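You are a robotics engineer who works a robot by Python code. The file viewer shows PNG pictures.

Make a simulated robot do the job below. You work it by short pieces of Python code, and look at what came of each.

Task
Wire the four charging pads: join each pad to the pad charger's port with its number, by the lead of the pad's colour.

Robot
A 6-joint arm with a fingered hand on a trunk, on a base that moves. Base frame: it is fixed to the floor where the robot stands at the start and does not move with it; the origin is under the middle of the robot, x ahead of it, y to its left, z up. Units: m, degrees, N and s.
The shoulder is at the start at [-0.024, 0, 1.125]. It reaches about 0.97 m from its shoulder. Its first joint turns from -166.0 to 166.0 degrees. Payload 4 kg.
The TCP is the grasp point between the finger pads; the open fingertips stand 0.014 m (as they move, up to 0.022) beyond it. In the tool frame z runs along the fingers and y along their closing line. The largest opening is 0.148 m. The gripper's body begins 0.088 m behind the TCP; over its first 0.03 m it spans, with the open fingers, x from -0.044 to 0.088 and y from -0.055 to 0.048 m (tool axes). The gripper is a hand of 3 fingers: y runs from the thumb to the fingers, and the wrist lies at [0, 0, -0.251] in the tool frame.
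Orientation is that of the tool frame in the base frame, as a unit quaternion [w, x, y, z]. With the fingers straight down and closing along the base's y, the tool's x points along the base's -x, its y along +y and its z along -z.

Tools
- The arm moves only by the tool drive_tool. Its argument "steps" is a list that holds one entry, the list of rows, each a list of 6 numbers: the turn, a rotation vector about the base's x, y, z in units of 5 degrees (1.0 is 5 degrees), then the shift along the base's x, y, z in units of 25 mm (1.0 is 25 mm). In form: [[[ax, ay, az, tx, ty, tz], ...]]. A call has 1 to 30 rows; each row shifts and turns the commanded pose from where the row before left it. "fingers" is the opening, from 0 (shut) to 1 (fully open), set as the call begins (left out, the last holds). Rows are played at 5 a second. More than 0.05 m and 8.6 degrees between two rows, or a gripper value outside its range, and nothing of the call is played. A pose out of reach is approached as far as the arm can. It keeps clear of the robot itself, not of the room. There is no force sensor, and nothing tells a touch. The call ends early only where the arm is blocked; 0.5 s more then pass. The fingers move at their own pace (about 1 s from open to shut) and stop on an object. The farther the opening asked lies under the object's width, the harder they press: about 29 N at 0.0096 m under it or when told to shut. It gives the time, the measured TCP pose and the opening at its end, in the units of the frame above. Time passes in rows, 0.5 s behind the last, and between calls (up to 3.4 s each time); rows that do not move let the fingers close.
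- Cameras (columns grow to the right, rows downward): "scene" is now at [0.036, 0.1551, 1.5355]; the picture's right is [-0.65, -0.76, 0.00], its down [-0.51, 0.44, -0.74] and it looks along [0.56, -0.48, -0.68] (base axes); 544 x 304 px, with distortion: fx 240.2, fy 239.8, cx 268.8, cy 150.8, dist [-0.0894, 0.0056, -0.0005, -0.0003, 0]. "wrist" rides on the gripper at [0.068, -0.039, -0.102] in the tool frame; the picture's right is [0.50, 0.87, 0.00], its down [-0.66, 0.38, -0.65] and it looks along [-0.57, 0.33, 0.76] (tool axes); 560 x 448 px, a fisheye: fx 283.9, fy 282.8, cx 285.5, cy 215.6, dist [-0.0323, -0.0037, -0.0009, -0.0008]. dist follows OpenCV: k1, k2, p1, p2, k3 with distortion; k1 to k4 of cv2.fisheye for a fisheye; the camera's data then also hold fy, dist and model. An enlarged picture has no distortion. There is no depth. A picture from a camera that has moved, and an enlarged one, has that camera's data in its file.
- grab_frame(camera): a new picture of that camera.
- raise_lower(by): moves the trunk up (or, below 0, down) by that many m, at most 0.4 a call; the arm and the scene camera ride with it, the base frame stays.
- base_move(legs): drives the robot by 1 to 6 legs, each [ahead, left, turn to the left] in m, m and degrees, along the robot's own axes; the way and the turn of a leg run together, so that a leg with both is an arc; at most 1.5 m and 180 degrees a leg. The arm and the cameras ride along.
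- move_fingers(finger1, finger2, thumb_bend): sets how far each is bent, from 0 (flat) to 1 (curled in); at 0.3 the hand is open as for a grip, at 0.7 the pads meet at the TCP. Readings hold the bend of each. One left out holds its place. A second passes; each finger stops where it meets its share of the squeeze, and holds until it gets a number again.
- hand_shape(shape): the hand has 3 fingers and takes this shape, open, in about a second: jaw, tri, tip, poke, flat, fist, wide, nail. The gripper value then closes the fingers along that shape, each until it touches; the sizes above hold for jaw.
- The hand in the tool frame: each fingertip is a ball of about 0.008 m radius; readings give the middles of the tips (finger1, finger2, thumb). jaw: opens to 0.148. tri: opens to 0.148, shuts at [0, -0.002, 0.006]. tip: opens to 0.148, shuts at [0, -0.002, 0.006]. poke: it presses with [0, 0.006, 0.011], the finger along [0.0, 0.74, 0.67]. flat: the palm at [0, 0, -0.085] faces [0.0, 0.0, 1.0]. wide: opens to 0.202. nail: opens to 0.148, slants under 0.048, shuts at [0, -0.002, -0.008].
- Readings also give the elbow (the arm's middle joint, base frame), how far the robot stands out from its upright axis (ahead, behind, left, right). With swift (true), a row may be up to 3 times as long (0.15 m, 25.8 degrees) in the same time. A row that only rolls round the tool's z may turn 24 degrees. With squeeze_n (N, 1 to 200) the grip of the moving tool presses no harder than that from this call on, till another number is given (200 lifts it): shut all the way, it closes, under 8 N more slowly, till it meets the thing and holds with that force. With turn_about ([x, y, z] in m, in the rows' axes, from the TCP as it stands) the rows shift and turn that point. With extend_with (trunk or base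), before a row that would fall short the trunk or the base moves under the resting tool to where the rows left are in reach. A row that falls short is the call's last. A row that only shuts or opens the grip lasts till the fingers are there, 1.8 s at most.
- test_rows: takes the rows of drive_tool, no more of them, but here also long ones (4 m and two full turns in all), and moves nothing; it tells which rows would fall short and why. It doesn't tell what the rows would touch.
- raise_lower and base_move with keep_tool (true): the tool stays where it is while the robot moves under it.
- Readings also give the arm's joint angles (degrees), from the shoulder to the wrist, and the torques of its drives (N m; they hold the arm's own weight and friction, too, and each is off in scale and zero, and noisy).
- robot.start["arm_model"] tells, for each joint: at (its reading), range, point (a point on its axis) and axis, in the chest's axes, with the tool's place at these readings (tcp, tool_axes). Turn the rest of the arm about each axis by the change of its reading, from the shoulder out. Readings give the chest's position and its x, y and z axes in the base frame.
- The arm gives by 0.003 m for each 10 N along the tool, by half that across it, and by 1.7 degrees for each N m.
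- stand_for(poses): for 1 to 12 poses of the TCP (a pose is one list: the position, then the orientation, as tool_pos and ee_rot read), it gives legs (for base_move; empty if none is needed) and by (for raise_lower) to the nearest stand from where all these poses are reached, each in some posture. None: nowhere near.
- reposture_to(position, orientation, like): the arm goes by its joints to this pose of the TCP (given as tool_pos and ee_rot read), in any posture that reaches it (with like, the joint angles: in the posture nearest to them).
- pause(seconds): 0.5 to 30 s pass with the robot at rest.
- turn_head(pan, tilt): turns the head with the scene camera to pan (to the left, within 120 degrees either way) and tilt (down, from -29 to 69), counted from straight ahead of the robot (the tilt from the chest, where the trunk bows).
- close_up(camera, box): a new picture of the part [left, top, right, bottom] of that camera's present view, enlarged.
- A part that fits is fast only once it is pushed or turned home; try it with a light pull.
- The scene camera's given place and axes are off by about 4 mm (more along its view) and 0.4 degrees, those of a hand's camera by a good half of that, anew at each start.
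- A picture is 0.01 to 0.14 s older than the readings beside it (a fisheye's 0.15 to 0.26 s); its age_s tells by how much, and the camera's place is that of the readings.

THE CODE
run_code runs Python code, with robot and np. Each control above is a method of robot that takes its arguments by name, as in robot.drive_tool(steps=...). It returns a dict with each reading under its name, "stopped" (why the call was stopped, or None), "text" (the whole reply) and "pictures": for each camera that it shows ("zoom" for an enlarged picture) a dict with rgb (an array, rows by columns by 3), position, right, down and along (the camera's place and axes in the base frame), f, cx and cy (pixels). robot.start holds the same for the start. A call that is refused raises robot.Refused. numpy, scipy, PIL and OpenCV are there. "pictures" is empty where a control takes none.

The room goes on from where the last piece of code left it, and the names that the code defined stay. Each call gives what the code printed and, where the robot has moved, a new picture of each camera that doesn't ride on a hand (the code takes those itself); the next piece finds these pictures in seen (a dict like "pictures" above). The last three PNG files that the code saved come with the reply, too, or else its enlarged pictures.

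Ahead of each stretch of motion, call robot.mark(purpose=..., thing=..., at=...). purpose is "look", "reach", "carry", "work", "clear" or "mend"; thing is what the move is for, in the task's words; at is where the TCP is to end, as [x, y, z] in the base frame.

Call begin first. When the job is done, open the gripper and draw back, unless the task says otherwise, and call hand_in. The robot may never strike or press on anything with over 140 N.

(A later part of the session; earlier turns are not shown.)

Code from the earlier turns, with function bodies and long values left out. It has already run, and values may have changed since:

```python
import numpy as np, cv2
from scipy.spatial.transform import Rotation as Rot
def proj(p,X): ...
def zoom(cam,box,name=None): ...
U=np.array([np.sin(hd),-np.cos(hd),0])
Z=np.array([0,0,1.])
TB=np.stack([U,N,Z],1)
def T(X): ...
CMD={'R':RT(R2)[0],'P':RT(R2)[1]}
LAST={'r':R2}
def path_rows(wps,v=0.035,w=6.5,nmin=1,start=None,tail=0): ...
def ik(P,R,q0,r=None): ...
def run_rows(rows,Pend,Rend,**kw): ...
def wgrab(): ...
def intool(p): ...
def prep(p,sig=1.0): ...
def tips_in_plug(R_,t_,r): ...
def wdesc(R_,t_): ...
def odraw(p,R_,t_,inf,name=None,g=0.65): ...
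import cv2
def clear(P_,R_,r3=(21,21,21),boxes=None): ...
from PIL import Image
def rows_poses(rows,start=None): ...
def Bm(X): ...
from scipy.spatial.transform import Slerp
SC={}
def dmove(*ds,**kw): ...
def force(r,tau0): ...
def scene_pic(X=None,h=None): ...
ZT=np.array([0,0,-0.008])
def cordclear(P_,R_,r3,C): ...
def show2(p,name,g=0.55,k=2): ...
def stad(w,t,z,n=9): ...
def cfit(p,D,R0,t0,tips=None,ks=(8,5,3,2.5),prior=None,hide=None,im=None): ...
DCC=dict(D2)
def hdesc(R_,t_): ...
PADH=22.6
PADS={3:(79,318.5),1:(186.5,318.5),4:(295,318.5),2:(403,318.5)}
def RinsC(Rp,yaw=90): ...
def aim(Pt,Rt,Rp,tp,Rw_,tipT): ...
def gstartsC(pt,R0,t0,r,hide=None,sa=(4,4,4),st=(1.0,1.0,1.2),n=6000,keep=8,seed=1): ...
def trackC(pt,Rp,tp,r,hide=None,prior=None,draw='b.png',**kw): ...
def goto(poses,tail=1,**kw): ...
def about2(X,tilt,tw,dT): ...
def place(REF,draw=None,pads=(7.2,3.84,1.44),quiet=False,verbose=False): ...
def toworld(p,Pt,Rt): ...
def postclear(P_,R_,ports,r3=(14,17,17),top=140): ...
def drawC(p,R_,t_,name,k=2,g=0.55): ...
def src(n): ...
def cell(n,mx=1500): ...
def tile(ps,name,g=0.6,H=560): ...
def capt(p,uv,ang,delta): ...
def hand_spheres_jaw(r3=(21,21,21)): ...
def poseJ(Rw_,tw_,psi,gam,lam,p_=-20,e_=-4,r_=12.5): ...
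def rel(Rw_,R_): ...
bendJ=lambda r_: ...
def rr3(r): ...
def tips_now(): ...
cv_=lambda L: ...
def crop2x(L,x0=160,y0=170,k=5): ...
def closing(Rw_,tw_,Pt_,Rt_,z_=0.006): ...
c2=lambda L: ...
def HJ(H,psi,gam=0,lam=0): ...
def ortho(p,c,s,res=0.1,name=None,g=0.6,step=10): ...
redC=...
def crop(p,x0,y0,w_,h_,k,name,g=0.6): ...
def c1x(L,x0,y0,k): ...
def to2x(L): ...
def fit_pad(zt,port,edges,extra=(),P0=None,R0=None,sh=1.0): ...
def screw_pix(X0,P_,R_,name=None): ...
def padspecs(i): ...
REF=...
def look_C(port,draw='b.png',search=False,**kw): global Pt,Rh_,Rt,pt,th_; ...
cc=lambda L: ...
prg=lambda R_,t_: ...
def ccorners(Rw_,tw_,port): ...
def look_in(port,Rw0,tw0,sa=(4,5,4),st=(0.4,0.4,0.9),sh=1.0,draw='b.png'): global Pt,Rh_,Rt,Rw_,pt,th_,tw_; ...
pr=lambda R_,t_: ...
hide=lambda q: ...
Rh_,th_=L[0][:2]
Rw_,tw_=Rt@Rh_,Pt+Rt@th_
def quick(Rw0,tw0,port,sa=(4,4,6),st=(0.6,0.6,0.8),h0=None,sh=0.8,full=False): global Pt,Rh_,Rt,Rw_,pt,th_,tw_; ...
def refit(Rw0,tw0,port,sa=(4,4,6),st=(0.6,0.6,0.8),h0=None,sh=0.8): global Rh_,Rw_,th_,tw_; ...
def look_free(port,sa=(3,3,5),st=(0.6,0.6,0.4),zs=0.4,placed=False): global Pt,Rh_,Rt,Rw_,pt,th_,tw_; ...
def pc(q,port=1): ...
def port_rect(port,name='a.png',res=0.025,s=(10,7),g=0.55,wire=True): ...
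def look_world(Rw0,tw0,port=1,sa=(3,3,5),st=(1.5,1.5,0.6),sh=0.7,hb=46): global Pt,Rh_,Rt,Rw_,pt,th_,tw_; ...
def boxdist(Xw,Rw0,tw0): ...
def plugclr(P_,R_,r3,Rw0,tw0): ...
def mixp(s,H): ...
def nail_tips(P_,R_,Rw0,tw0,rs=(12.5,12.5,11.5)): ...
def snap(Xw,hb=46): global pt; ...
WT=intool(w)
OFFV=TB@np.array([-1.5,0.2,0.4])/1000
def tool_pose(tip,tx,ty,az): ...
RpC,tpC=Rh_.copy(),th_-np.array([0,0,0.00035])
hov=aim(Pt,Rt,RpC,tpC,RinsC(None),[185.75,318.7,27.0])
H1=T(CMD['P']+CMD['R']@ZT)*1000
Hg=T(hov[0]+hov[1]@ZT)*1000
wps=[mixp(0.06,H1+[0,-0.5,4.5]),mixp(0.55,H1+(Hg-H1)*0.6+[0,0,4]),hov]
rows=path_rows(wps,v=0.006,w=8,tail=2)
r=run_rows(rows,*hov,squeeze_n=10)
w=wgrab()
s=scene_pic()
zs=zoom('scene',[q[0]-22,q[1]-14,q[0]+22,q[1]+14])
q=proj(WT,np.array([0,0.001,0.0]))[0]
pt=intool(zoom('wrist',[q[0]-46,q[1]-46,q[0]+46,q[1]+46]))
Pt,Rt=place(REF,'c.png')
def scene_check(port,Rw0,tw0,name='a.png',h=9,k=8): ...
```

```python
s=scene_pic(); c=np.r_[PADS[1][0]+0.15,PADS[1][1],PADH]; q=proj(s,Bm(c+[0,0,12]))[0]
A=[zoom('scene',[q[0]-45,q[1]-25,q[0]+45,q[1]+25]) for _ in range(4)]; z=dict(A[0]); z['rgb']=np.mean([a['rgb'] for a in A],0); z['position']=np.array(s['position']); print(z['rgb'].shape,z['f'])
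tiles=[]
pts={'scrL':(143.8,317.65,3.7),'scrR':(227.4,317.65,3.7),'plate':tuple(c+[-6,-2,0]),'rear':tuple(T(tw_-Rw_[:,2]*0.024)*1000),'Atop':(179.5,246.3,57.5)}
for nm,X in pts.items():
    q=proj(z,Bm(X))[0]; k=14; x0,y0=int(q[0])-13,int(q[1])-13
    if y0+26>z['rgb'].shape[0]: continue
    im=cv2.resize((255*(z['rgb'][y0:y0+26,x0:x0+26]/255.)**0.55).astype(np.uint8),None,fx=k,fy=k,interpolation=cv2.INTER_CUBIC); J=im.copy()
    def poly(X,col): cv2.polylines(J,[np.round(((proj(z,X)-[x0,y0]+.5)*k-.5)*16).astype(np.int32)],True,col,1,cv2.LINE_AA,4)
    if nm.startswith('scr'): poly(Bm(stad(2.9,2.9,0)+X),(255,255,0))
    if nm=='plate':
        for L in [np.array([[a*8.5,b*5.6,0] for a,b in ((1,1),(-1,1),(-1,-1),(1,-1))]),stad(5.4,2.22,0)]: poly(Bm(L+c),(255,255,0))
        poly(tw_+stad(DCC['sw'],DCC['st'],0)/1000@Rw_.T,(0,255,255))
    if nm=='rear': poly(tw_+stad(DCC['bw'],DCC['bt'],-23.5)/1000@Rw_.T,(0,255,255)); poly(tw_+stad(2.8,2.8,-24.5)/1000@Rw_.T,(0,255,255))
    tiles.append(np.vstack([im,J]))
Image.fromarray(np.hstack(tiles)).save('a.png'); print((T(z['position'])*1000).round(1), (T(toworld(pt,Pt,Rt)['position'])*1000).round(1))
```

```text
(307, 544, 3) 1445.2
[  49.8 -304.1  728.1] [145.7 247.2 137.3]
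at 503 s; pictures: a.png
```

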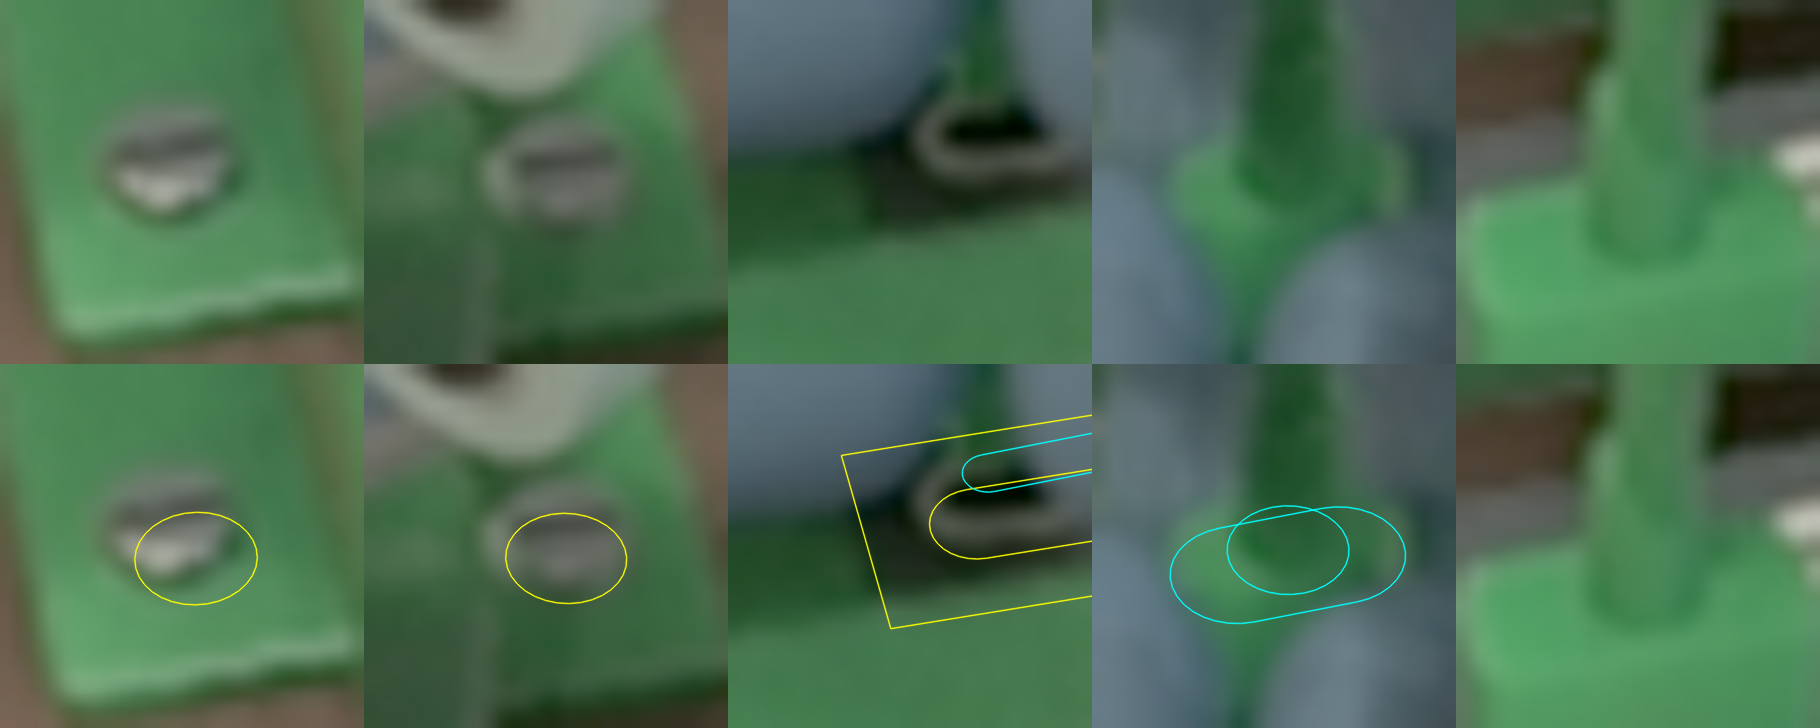

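```python
RpC,tpC=Rh_,th_; X=Pt+Rt@tpC
robot.mark(purpose='work',thing="green lead's small plug into pad 1",at=[float(x) for x in CMD['P']-Z*0.012])
r=goto([about2(X,(0,0),-0.8,[0,0.3,-1.0]),about2(X,(0,0),-1.6,[0,0.65,-2.2]),about2(X,(0,0),-1.9,[0,0.8,-3.3])],tail=2)
look_free(1,sa=(2,2,3),st=(0.3,0.3,0.3),zs=0.3); port_rect(1)
```

```text
t 504.5 tcp(T) [184.5777 319.9156  32.4   ] err mm(T) [-0.0251  1.7288 -1.3634] rot err [ 0.0038  0.121  -0.2578] stopped None
 bend [0.74, 0.73, 0.62] tips [[0.0083, 0.0034, -0.0084], [-0.0108, 0.006, -0.008], [0.0003, -0.0106, -0.0072]] 
 q [-5.4, 63.5, 0.0, 46.8, -4.1, 62.1, -26.6] tau [1.52, -26.49, 0.74, -6.7, -0.07, -0.31, -0.05]
   tool tip [-0.91 -0.21 10.36] axis tilt x 4.12 y 1.42 normal az 121.4 56 66
   tool tip [-0.92 -0.21 10.37] axis tilt x 4.09 y 1.42 normal az 121.5 54 65
   tool tip [-0.92 -0.21 10.37] axis tilt x 4.10 y 1.41 normal az 121.5 54 65
true-cmd [-1.06 -0.29 -0.14] tip [184.99 318.31  23.33] axis [-0.019 -0.011 -1.   ] (yaw -148.5) top [-0.04   0.999 -0.011] force [ 0.4 -0.7 -0.2] [ 9.  12.4 10.6]
[[11.1, -2.0, -18.0], [-3.8, 10.2, -18.9], [-3.1, -9.8, -17.7]] {'L': array([-4.82, -0.55,  0.81]), 'R': array([ 3.29, -0.23,  0.65])}
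at 505 s; pictures: scene, b.png, c.png, a.png
```

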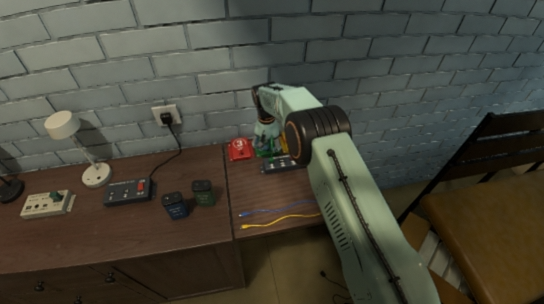

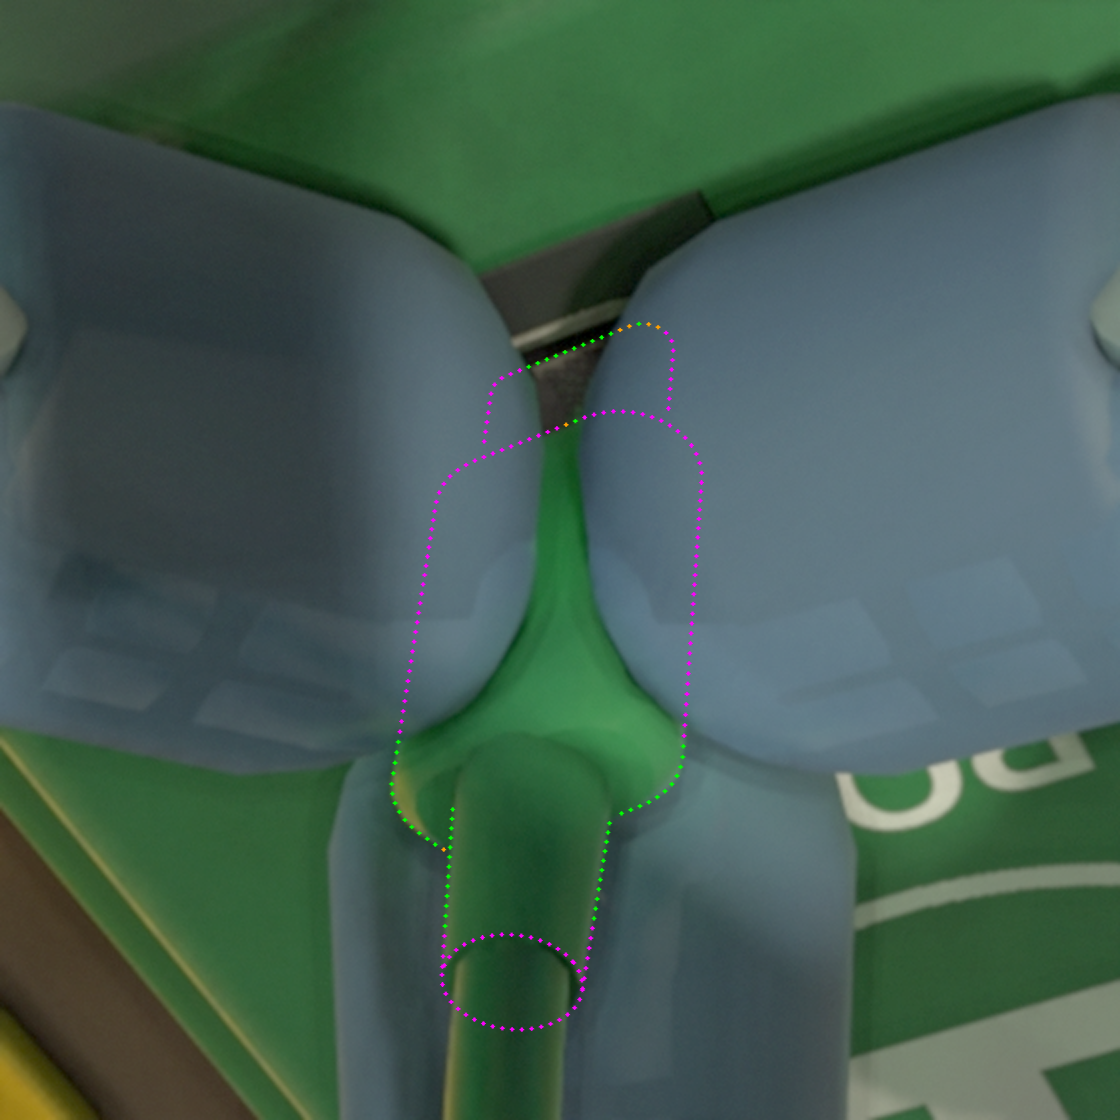

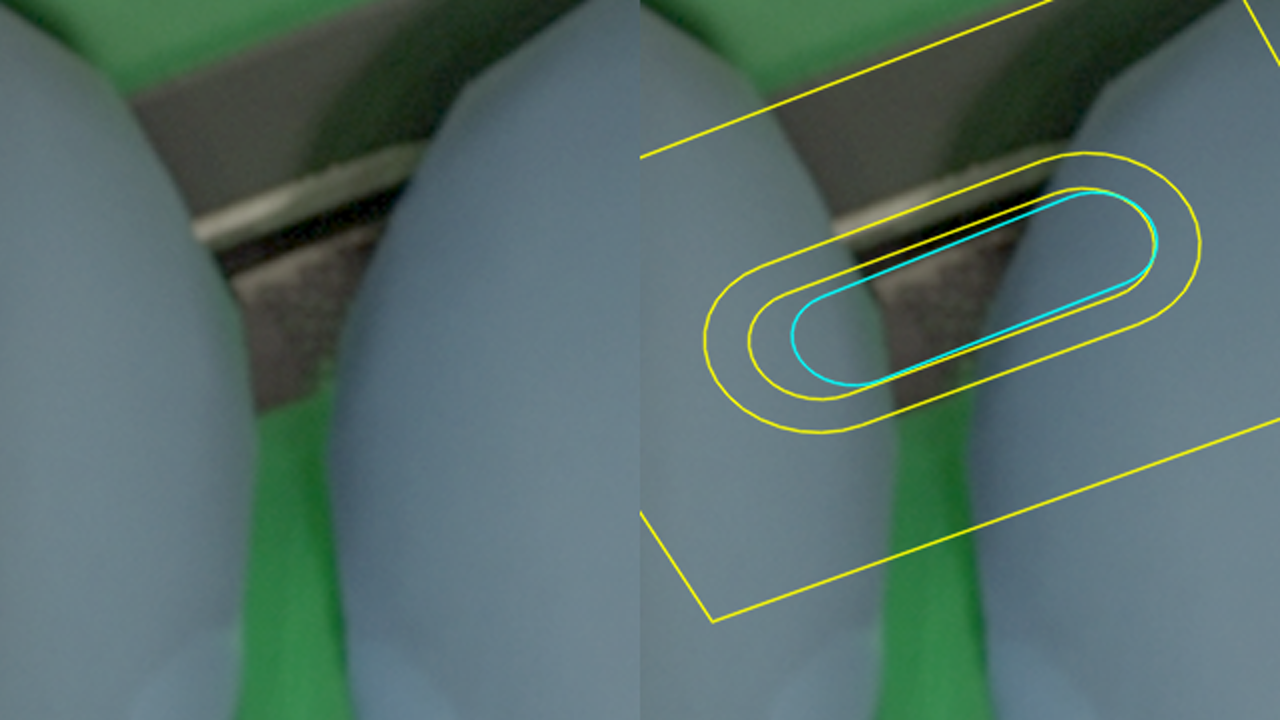

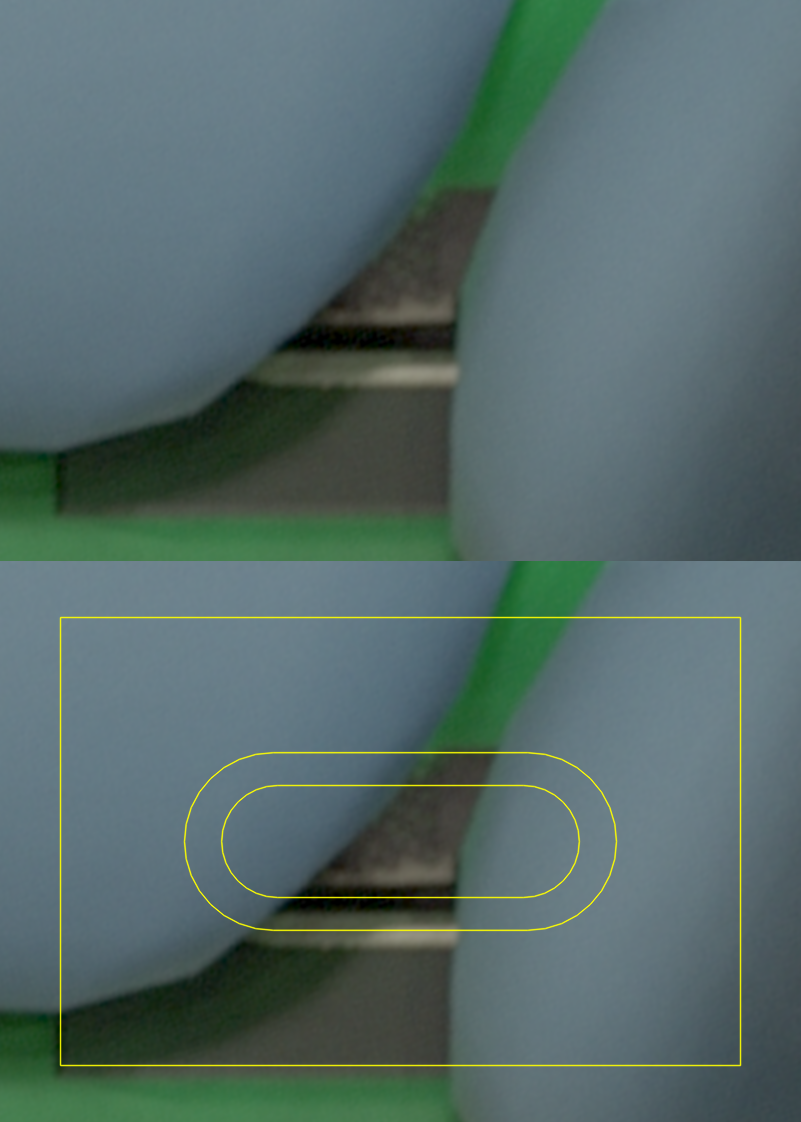

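```python
RpC,tpC=Rh_,th_; TAU0=LAST['r']['joint torques']
def scene_tiles(port,Rw0,tw0,name='c.png',k=16):
    s=scene_pic(); c=np.r_[PADS[port][0]+0.15,PADS[port][1],PADH]; q=proj(s,Bm(c+[0,0,12]))[0]
    z=dict(zoom('scene',[q[0]-45,q[1]-25,q[0]+45,q[1]+25])); z['position']=np.array(s['position']); tiles=[]
    for nm,X in {'plate':tuple(c+[-3,-1,0]),'rear':tuple(T(tw0-Rw0[:,2]*0.024)*1000)}.items():
        q=proj(z,Bm(X))[0]; x0,y0=int(q[0])-14,int(q[1])-14
        im=cv2.resize((255*(z['rgb'][y0:y0+26,x0:x0+28]/255.)**0.55).astype(np.uint8),None,fx=k,fy=k,interpolation=cv2.INTER_CUBIC); J=im.copy()
        def poly(X,col): cv2.polylines(J,[np.round(((proj(z,X)-[x0,y0]+.5)*k-.5)*16).astype(np.int32)],True,col,1,cv2.LINE_AA,4)
        if nm=='plate':
            for L in [np.array([[a*8.5,b*5.6,0] for a,b in ((1,1),(-1,1),(-1,-1),(1,-1))]),stad(5.4,2.22,0)]: poly(Bm(L+c),(255,255,0))
            poly(tw0+stad(DCC['sw'],DCC['st'],0)/1000@Rw0.T,(0,255,255))
        else: poly(tw0+stad(DCC['bw'],DCC['bt'],-23.5)/1000@Rw0.T,(0,255,255)); poly(tw0+stad(2.8,2.8,-24.5)/1000@Rw0.T,(0,255,255))
        tiles.append(np.vstack([im,J]))
    Image.fromarray(np.hstack(tiles)).save(name)
X=Pt+Rt@tpC
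r=goto([about2(X,(0,0),-0.5,[0.45,0,-0.3]),about2(X,(0,0),-1.0,[0.5,0.1,-1.2]),about2(X,(0,0),-1.2,[0.5,0.15,-2.1]),about2(X,(0,0),-1.2,[0.5,0.2,-2.8])],tail=2)
look_free(1,sa=(3,3,4),st=(0.4,0.4,0.4),zs=0.5); port_rect(1); scene_tiles(1,Rw_,tw_)
```

```text
t 505.9 tcp(T) [186.7401 320.3676  30.5   ] err mm(T) [ 1.6455  1.9505 -0.4634] rot err [ 0.0982 -0.0229 -0.0414] stopped None
 bend [0.74, 0.73, 0.62] tips [[0.0083, 0.0034, -0.0084], [-0.0108, 0.006, -0.008], [0.0003, -0.0106, -0.0072]] 
 q [-5.3, 63.6, 0.0, 46.8, -4.1, 62.0, -25.8] tau [0.91, -24.9, 0.63, -5.89, 0.07, -0.23, -0.15]
   tool tip [-0.17 -0.46 10.38] axis tilt x 6.87 y 0.85 normal az 121.2 55 69
   tool tip [-0.16 -0.46 10.38] axis tilt x 6.87 y 0.86 normal az 121.2 55 69
   tool tip [-0.17 -0.46 10.38] axis tilt x 6.88 y 0.85 normal az 121.2 55 69
true-cmd [-0.58 -0.56  1.34] tip [185.51 317.65  21.97] axis [-0.051 -0.044 -0.998] (yaw -139.3) top [-0.027  0.999 -0.042] force [-0.6  0.5  2.1] [ 9.  12.4 10.6]
[[11.2, -2.0, -17.6], [-3.6, 10.1, -19.4], [-2.9, -9.8, -17.5]] {'L': array([-4.29, -1.15, -0.42]), 'R': array([ 3.81, -0.95, -0.84])}
at 506 s; pictures: scene, b.png, a.png, c.png
```

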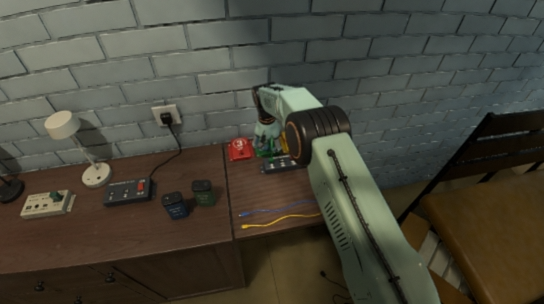

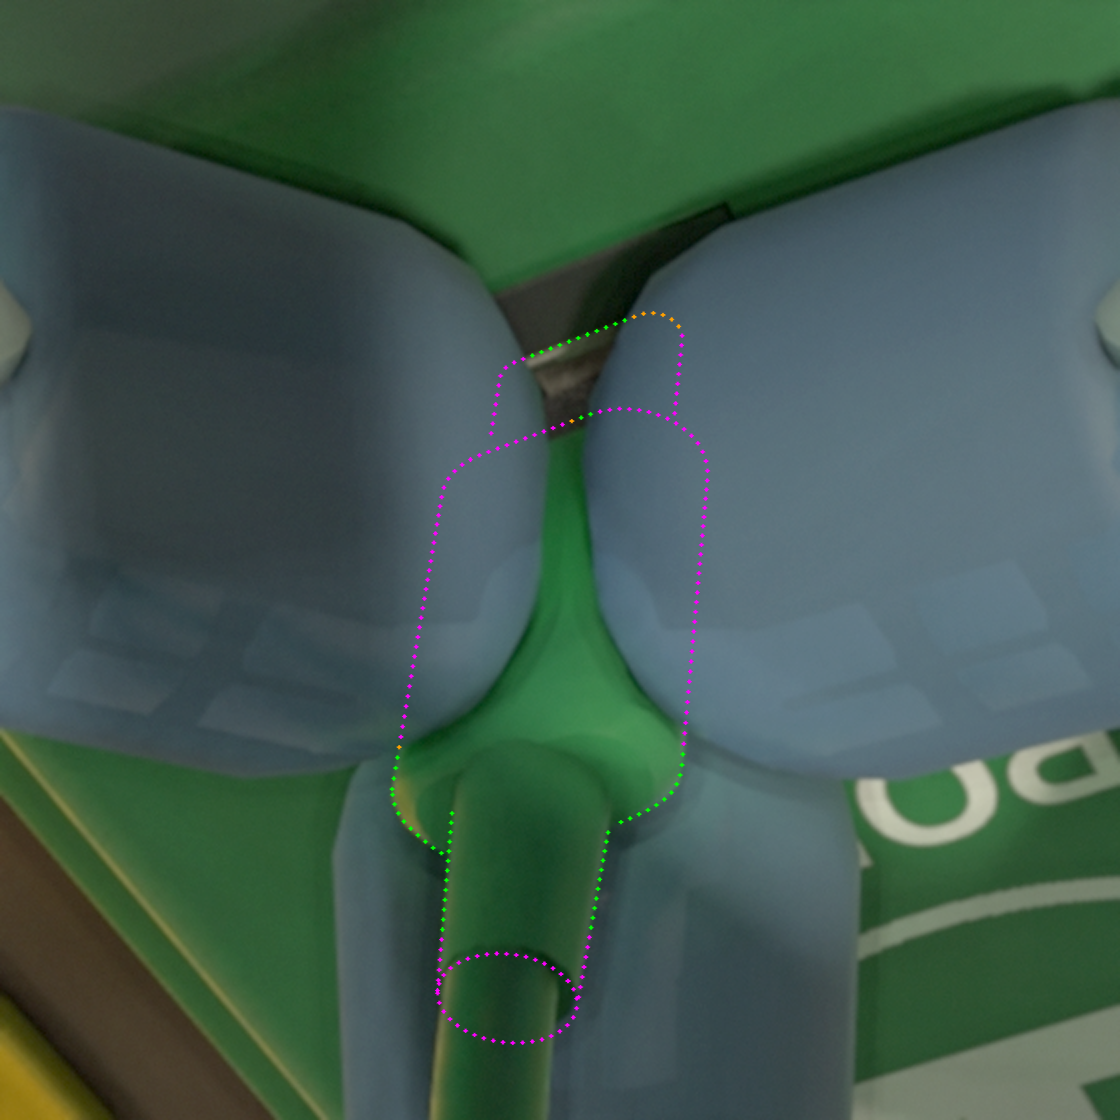

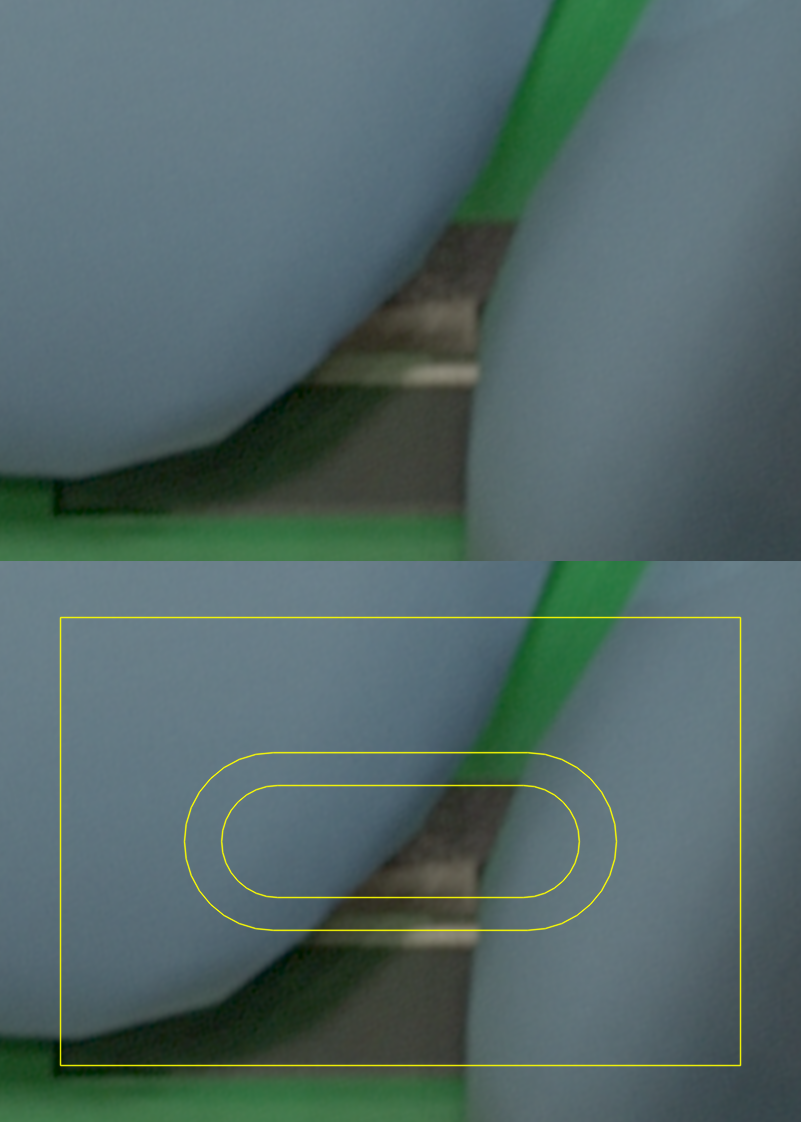

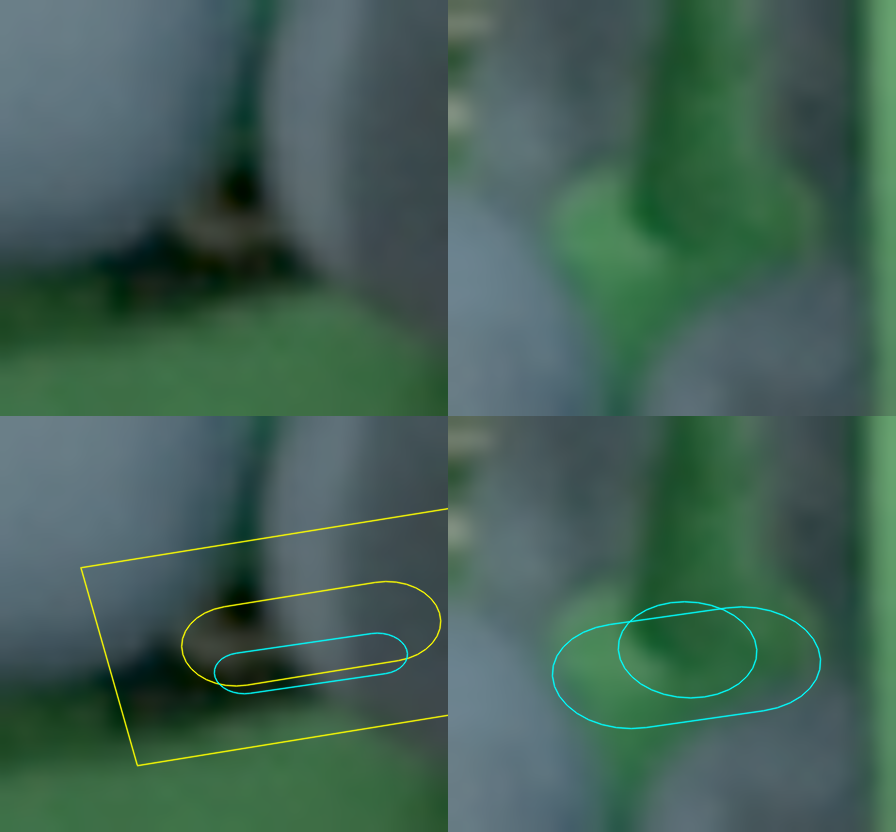

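```python
X=Bm([185.6,318.4,22.0])[0]
r=goto([about2(X,(0,0),-0.5,[0,0.15,-1.0]),about2(X,(0,0),-1.0,[0,0.3,-2.0]),about2(X,(0,0),-1.2,[0,0.45,-3.0]),about2(X,(0,0),-1.2,[0,0.6,-4.0])],tail=2)
def look_rear(port,sa=(3,3,4),st=(0.5,0.5,0.5),zs=0.6,cut=0.006):
    """plug with its tip hidden in the port"""
    global Pt,Rt,pt,Rh_,th_,Rw_,tw_
    r=LAST['r']; Pt,Rt=place(REF,quiet=True); q=proj(WT,tpC-RpC[:,2]*0.012)[0]; pt=intool(zoom('wrist',[q[0]-46,q[1]-46,q[0]+46,q[1]+46]))
    pr=lambda R_,t_:[((t_-R_[:,2]*0.018)[2]-(tpC-RpC[:,2]*0.018)[2])/zs*1000,np.degrees(R_[:,0]@RpC[:,1])/6]
    y0=proj(pt,tpC-RpC[:,2]*0.0245)[0,1]+65; y1=proj(pt,tpC-RpC[:,2]*cut)[0,1]-32; hide=lambda q:(q[:,1]>y0)|(q[:,1]<y1)
    L=trackC(pt,RpC,tpC,r,hide,pr,'b.png',sa=sa,st=st,n=3000,keep=6); Rh_,th_=L[0][:2]; Rw_,tw_=Rt@Rh_,Pt+Rt@th_
    print('true-cmd',((Pt-CMD['P'])@TB*1000).round(2),'H',(T(Pt+Rt@ZT)*1000).round(2),wdesc(Rw_,tw_),'force',(force(r,TAU0)@TB).round(1),rr3(r)); print(tips_in_plug(Rh_,th_,r).round(1).tolist(),ccorners(Rw_,tw_,port))
look_rear(1); port_rect(1)
```

```text
t 507.2 tcp(T) [186.1955 320.0965  28.8   ] err mm(T) [1.1121 1.0567 1.8366] rot err [ 0.2771  0.0432 -0.0526] stopped None
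 bend [0.75, 0.73, 0.62] tips [[0.0077, 0.0034, -0.0098], [-0.0101, 0.0054, -0.0082], [0.0003, -0.0106, -0.0072]] 
 q [-5.3, 63.9, 0.0, 46.8, -4.1, 61.7, -24.5] tau [0.52, -22.05, 0.66, -4.63, 0.15, -0.26, -0.08]
   tool tip [-2.61  1.18 10.11] axis tilt x 5.45 y 7.02 normal az 122.0 39 49
   tool tip [-3.02  1.4  10.16] axis tilt x 4.49 y 7.51 normal az 121.8 35 46
   tool tip [-1.97  0.87 10.05] axis tilt x 7.18 y 6.27 normal az 121.9 35 46
true-cmd [-0.4  -0.97  3.13] H [184.24 317.98  38.08] tip [186.86 320.55  20.12] axis [-0.089  0.065 -0.994] (yaw 143.8) top [0.004 0.998 0.065] force [-0.6  1.   6.2] [ 8.4 11.5 10.6]
[[12.7, -2.5, -18.4], [-1.5, 8.5, -18.3], [-1.1, -10.6, -18.3]] {'L': array([-2.93,  1.84, -2.12]), 'R': array([ 5.15,  1.86, -2.84])}
at 507 s; pictures: scene, b.png, a.png
```

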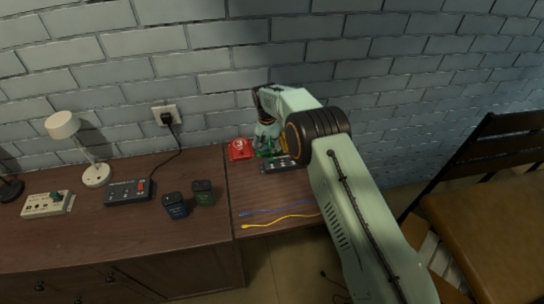

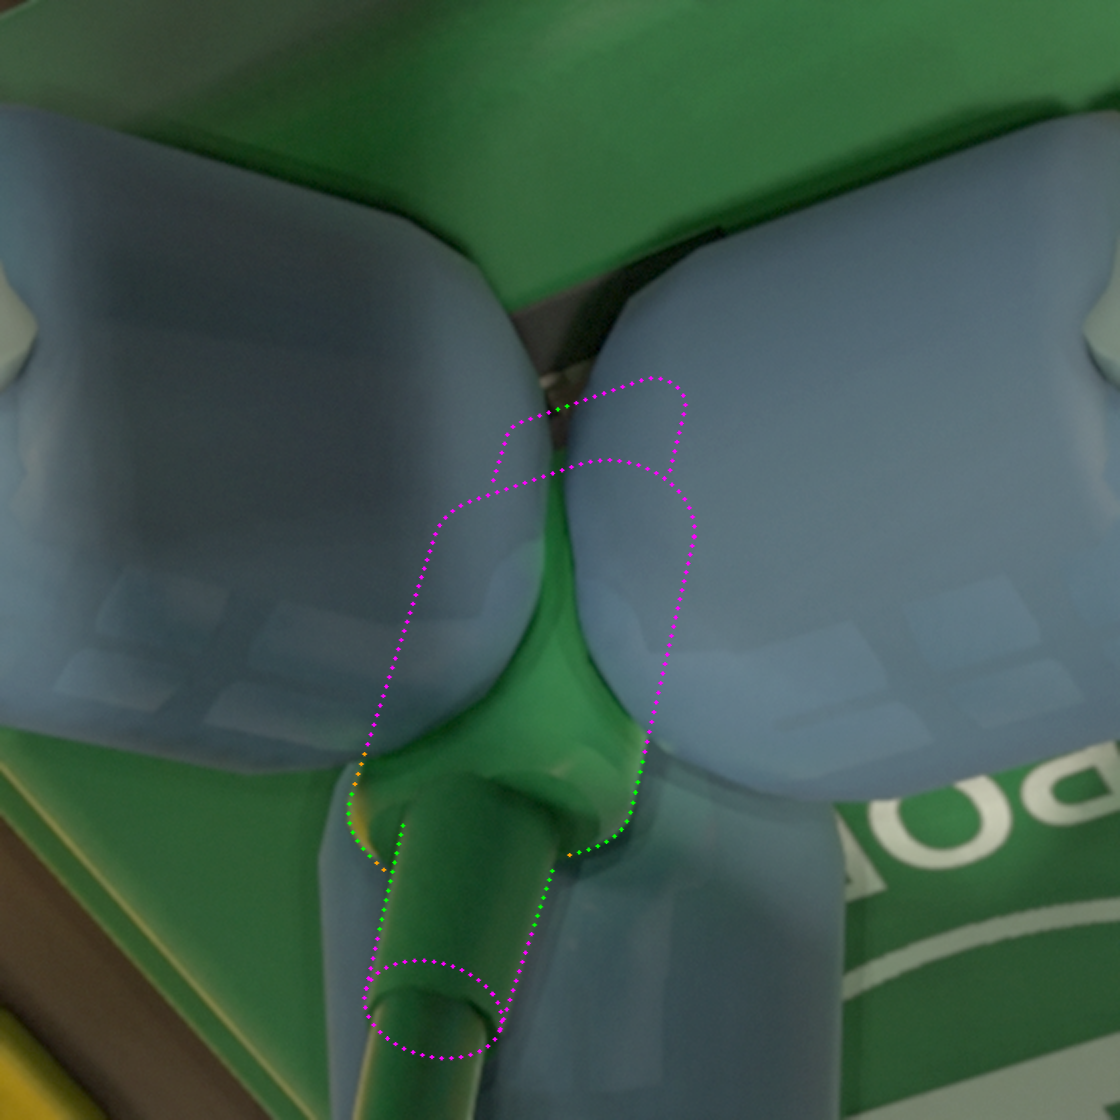

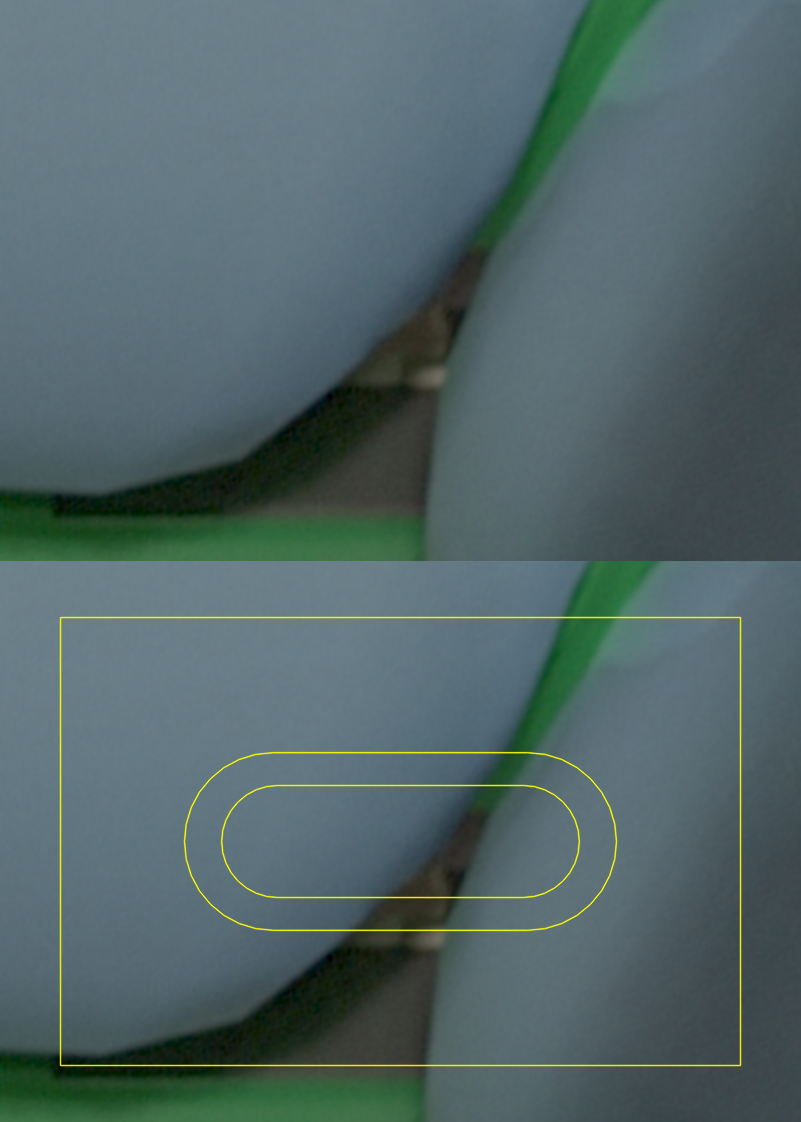

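```python
r=dmove([-0.8,0.1,-0.3],[-0.7,0.15,-0.9],[-0.4,0.2,-1.2],[-0.1,0.2,-1.2],[0,0.1,-0.9],tail=2,squeeze_n=12)
def look_slot(port,d0,sd=1.0,sa=(3,3,4),st=(0.5,0.5,0.7),su=0.35):
    """plug with its tip hidden in the slot: the shell is tied to the mouth's middle"""
    global Pt,Rt,pt,Rh_,th_,Rw_,tw_
    r=LAST['r']; Pt,Rt=place(REF,quiet=True); q=proj(WT,tpC-RpC[:,2]*0.012)[0]; pt=intool(zoom('wrist',[q[0]-46,q[1]-46,q[0]+46,q[1]+46])); fit_slot(port,d0,sd,sa,st,su)
def fit_slot(port,d0,sd=1.0,sa=(3,3,4),st=(0.5,0.5,0.7),su=0.35):
    global Rh_,th_,Rw_,tw_
    r=LAST['r']; c=np.array(PADS[port])+POFF; L=[]; im=prep(pt)
    def pr(R_,t_):
        Rw=Rt@R_; tw=Pt+Rt@t_; h=T(tw)[2]*1000; X=T(tw-Rw[:,2]*max(0,21.4-h)/2000)*1000
        return [(PADH-h-d0)/sd,(X[0]-c[0])/su,(X[1]-c[1])/0.2,np.degrees(Rw[:,1]@U)/3]
    for a,b in ((0,0),(0,6),(0,-6),(6,0),(-6,0)):
        Rp0=Rt.T@Rot.from_rotvec(TB@np.radians([a,b,0])).as_matrix()@RinsC(None); tp0=Rt.T@(Bm([c[0],c[1],PADH-d0])[0]-Pt)
        y0=proj(pt,tp0-Rp0[:,2]*0.0245)[0,1]+80; y1=proj(pt,tp0-Rp0[:,2]*0.0075)[0,1]-48; hide=lambda q,y0=y0,y1=y1:(q[:,1]>y0)|(q[:,1]<y1)
        for R1,t1 in gstartsC(pt,Rp0,tp0,r,hide,sa=sa,st=st,n=2000,keep=4):
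            try:
                o=cfit(pt,DCC,R1,t1,r['fingertips'],ks=(4,2.5,2.5),prior=pr,hide=hide,im=im); o[2]['pen']=float(np.sum(np.square(pr(o[0],o[1])))); L.append(o)
            except Exception as e: pass
    L.sort(key=lambda x:-(x[2]['score']-0.3*x[2]['nvis']-x[2]['pen']))
    for R_,t_,ob in L[:3]: print('  ',hdesc(R_,t_),round(ob['score']),ob['nvis'],round(ob['pen'],1))
    odraw(pt,*L[0],'b.png'); Rh_,th_=L[0][:2]; Rw_,tw_=Rt@Rh_,Pt+Rt@th_
    print('true-cmd',((Pt-CMD['P'])@TB*1000).round(2),'H',(T(Pt+Rt@ZT)*1000).round(2),wdesc(Rw_,tw_),'force',(force(r,TAU0)@TB).round(1),rr3(r)); print(tips_in_plug(Rh_,th_,r).round(1).tolist())
POFF=np.array([0.0,-0.33])
look_slot(1,2.5,sd=1.5); port_rect(1)
```

```text
t 509.1 tcp(T) [183.167  320.4254  23.8   ] err mm(T) [0.0836 0.6356 1.3366] rot err [0.1678 0.0859 0.0148] stopped None
 bend [0.76, 0.74, 0.62] tips [[0.0063, 0.003, -0.0109], [-0.008, 0.0062, -0.0093], [0.0003, -0.0097, -0.009]] 
 q [-5.6, 64.7, 0.0, 46.0, -4.1, 61.7, -24.2] tau [2.79, -22.95, 0.11, -5.1, -0.49, -0.53, -0.17]
   tool tip [-3.7  -1.99  4.73] axis tilt x 11.42 y 3.47 normal az 120.4 62 74 0.6
   tool tip [-3.7  -1.99  4.73] axis tilt x 11.42 y 3.47 normal az 120.4 62 74 0.6
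   tool tip [-3.7  -1.99  4.74] axis tilt x 11.46 y 3.46 normal az 120.4 62 74 0.6
true-cmd [-2.23 -1.67  2.13] H [180.4  318.06  32.58] tip [185.3  318.41  20.1 ] axis [-0.145 -0.046 -0.988] (yaw -162.5) top [-0.021  0.999 -0.043] force [ 1.6 -1.4  5.8] [ 7.  10.1  9.7]
[[14.1, -1.5, -13.0], [3.3, 8.5, -14.1], [2.2, -9.3, -13.1]]
at 509 s; pictures: scene, b.png, a.png
```

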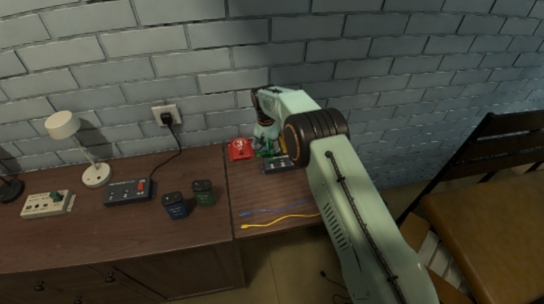

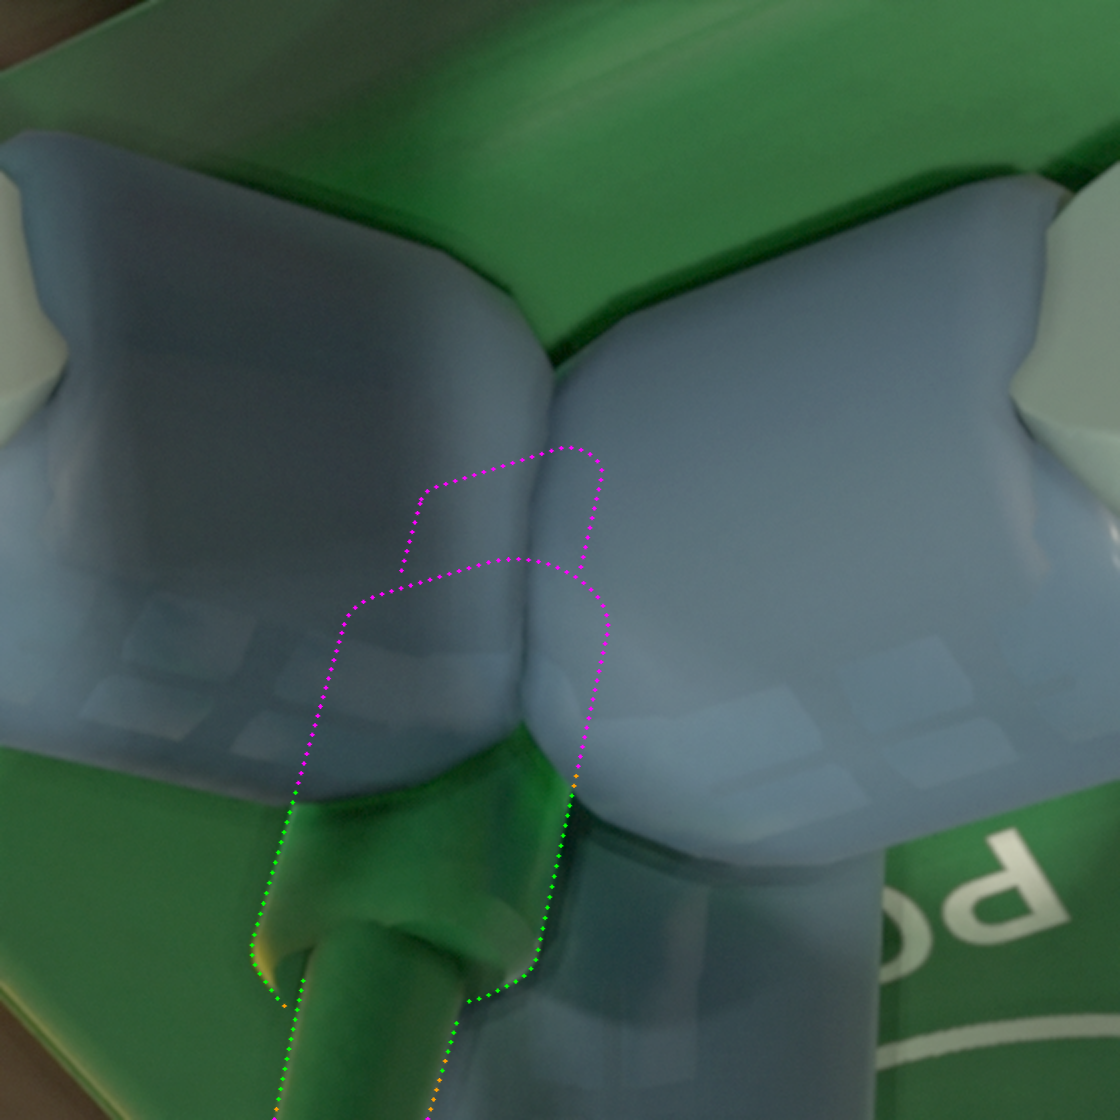

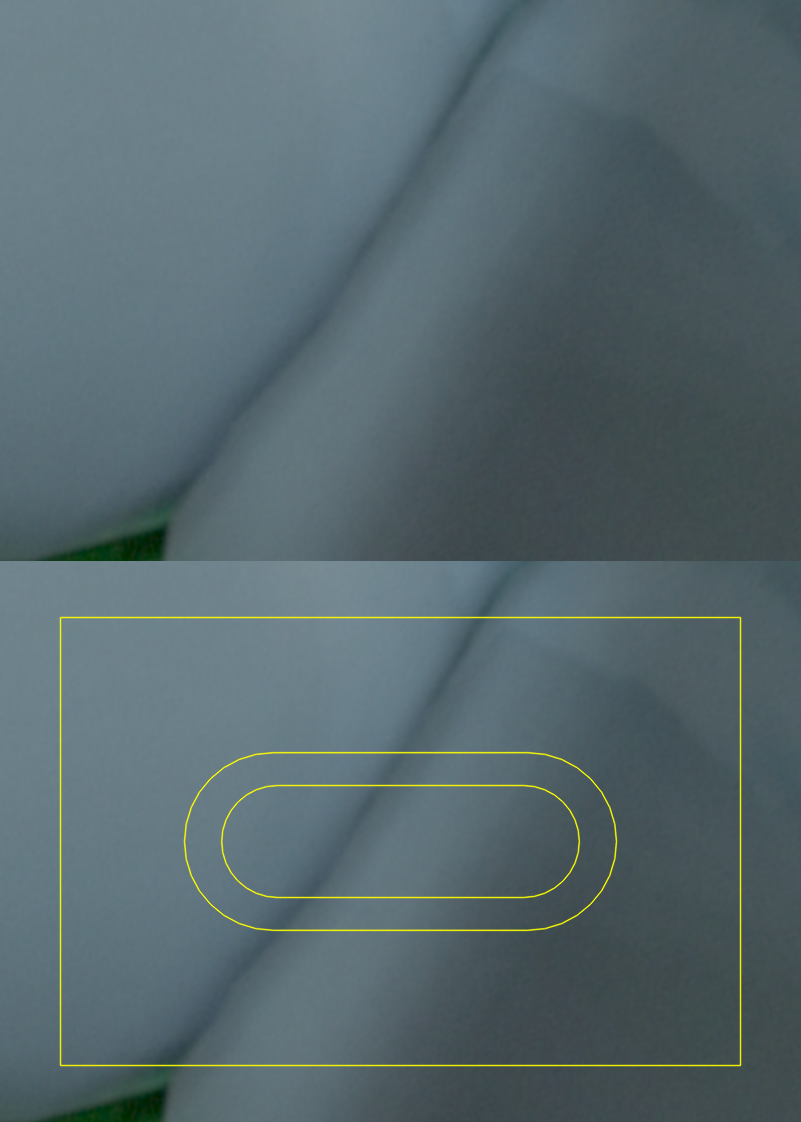

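```python
scene_tiles(1,Rw_,tw_)
s=scene_pic(); q=proj(s,Bm([186,318,35]))[0]; zs=zoom('scene',[q[0]-22,q[1]-14,q[0]+22,q[1]+14]); show2(zs,'a.png',0.6)
q=proj(WT,th_-Rh_[:,2]*0.022)[0]; pt=intool(zoom('wrist',[q[0]-46,q[1]-46,q[0]+46,q[1]+46]))
for d0 in (0.5,1.5,2.5,3.5,4.5):
    print(d0); fit_slot(1,d0,sd=0.1,su=0.5)
print((tips_now()*1000).round(1))
```

```text
0.5
   tool tip [-4.17 -2.23  2.76] axis tilt x 6.69 y 4.54 normal az 118.4 59 91 1.4
   tool tip [-4.15 -2.25  2.76] axis tilt x 5.41 y 4.96 normal az 117.5 56 98 2.2
   tool tip [-4.14 -2.25  2.76] axis tilt x 5.43 y 4.95 normal az 117.5 55 98 2.1
true-cmd [-2.23 -1.67  2.13] H [180.4  318.06  32.58] tip [185.72 318.43  22.11] axis [-0.085  0.013 -0.996] (yaw 171.3) top [-0.059  0.998  0.018] force [ 1.6 -1.4  5.8] [ 7.  10.1  9.7]
[[13.5, -0.2, -11.9], [2.3, 9.4, -11.7], [2.0, -8.5, -11.7]]
1.5
   tool tip [-3.87 -2.13  3.76] axis tilt x 7.58 y 4.50 normal az 118.6 56 77 1.2
   tool tip [-3.86 -2.13  3.76] axis tilt x 7.62 y 4.49 normal az 118.6 56 77 1.2
   tool tip [-3.85 -2.12  3.77] axis tilt x 7.71 y 4.48 normal az 118.7 59 87 1.2
true-cmd [-2.23 -1.67  2.13] H [180.4  318.06  32.58] tip [185.46 318.37  21.08] axis [-0.098  0.004 -0.995] (yaw 177.5) top [-0.055  0.998  0.01 ] force [ 1.6 -1.4  5.8] [ 7.  10.1  9.7]
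[[13.5, -0.3, -12.7], [2.3, 9.4, -12.8], [2.0, -8.6, -12.7]]
2.5
   tool tip [-3.67 -1.99  4.73] axis tilt x 11.44 y 3.47 normal az 120.4 62 74 0.5
   tool tip [-3.67 -1.99  4.73] axis tilt x 11.44 y 3.47 normal az 120.4 62 74 0.5
   tool tip [-3.67 -1.99  4.73] axis tilt x 11.44 y 3.47 normal az 120.4 62 74 0.5
true-cmd [-2.23 -1.67  2.13] H [180.4  318.06  32.58] tip [185.28 318.39  20.1 ] axis [-0.145 -0.046 -0.988] (yaw -162.5) top [-0.021  0.999 -0.043] force [ 1.6 -1.4  5.8] [ 7.  10.1  9.7]
[[14.0, -1.5, -13.0], [3.3, 8.6, -14.1], [2.2, -9.3, -13.1]]
3.5
   tool tip [-3.37 -1.87  5.71] axis tilt x 14.89 y 2.58 normal az 121.7 52 72 0.7
   tool tip [-3.37 -1.87  5.71] axis tilt x 14.91 y 2.59 normal az 121.6 51 72 0.7
   tool tip [-3.35 -1.88  5.71] axis tilt x 14.95 y 2.58 normal az 121.7 51 72 0.7
true-cmd [-2.23 -1.67  2.13] H [180.4  318.06  32.58] tip [185.02 318.34  19.11] axis [-0.188 -0.09  -0.978] (yaw -154.4) top [ 0.004  0.996 -0.092] force [ 1.6 -1.4  5.8] [ 7.  10.1  9.7]
[[14.5, -2.6, -13.3], [4.1, 7.8, -15.3], [2.4, -10.0, -13.6]]
4.5
   tool tip [-3.   -1.8   6.69] axis tilt x 19.04 y 1.44 normal az 123.1 48 67 1.5
   tool tip [-3.01 -1.8   6.69] axis tilt x 19.02 y 1.44 normal az 123.0 47 67 1.5
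   tool tip [-3.01 -1.8   6.69] axis tilt x 19.06 y 1.43 normal az 123.0 47 67 1.5
true-cmd [-2.23 -1.67  2.13] H [180.4  318.06  32.58] tip [184.72 318.22  18.11] axis [-0.237 -0.144 -0.961] (yaw -148.8) top [ 0.031  0.987 -0.155] force [ 1.6 -1.4  5.8] [ 7.  10.1  9.7]
[[14.9, -3.9, -13.5], [5.1, 6.7, -16.5], [2.6, -10.9, -13.9]]
[[  4.5   3.4 -10.1]
 [ -9.5   6.4  -8.2]
 [ -1.5  -8.6  -8.2]]
at 509 s; pictures: scene, c.png, a.png, b.png
```

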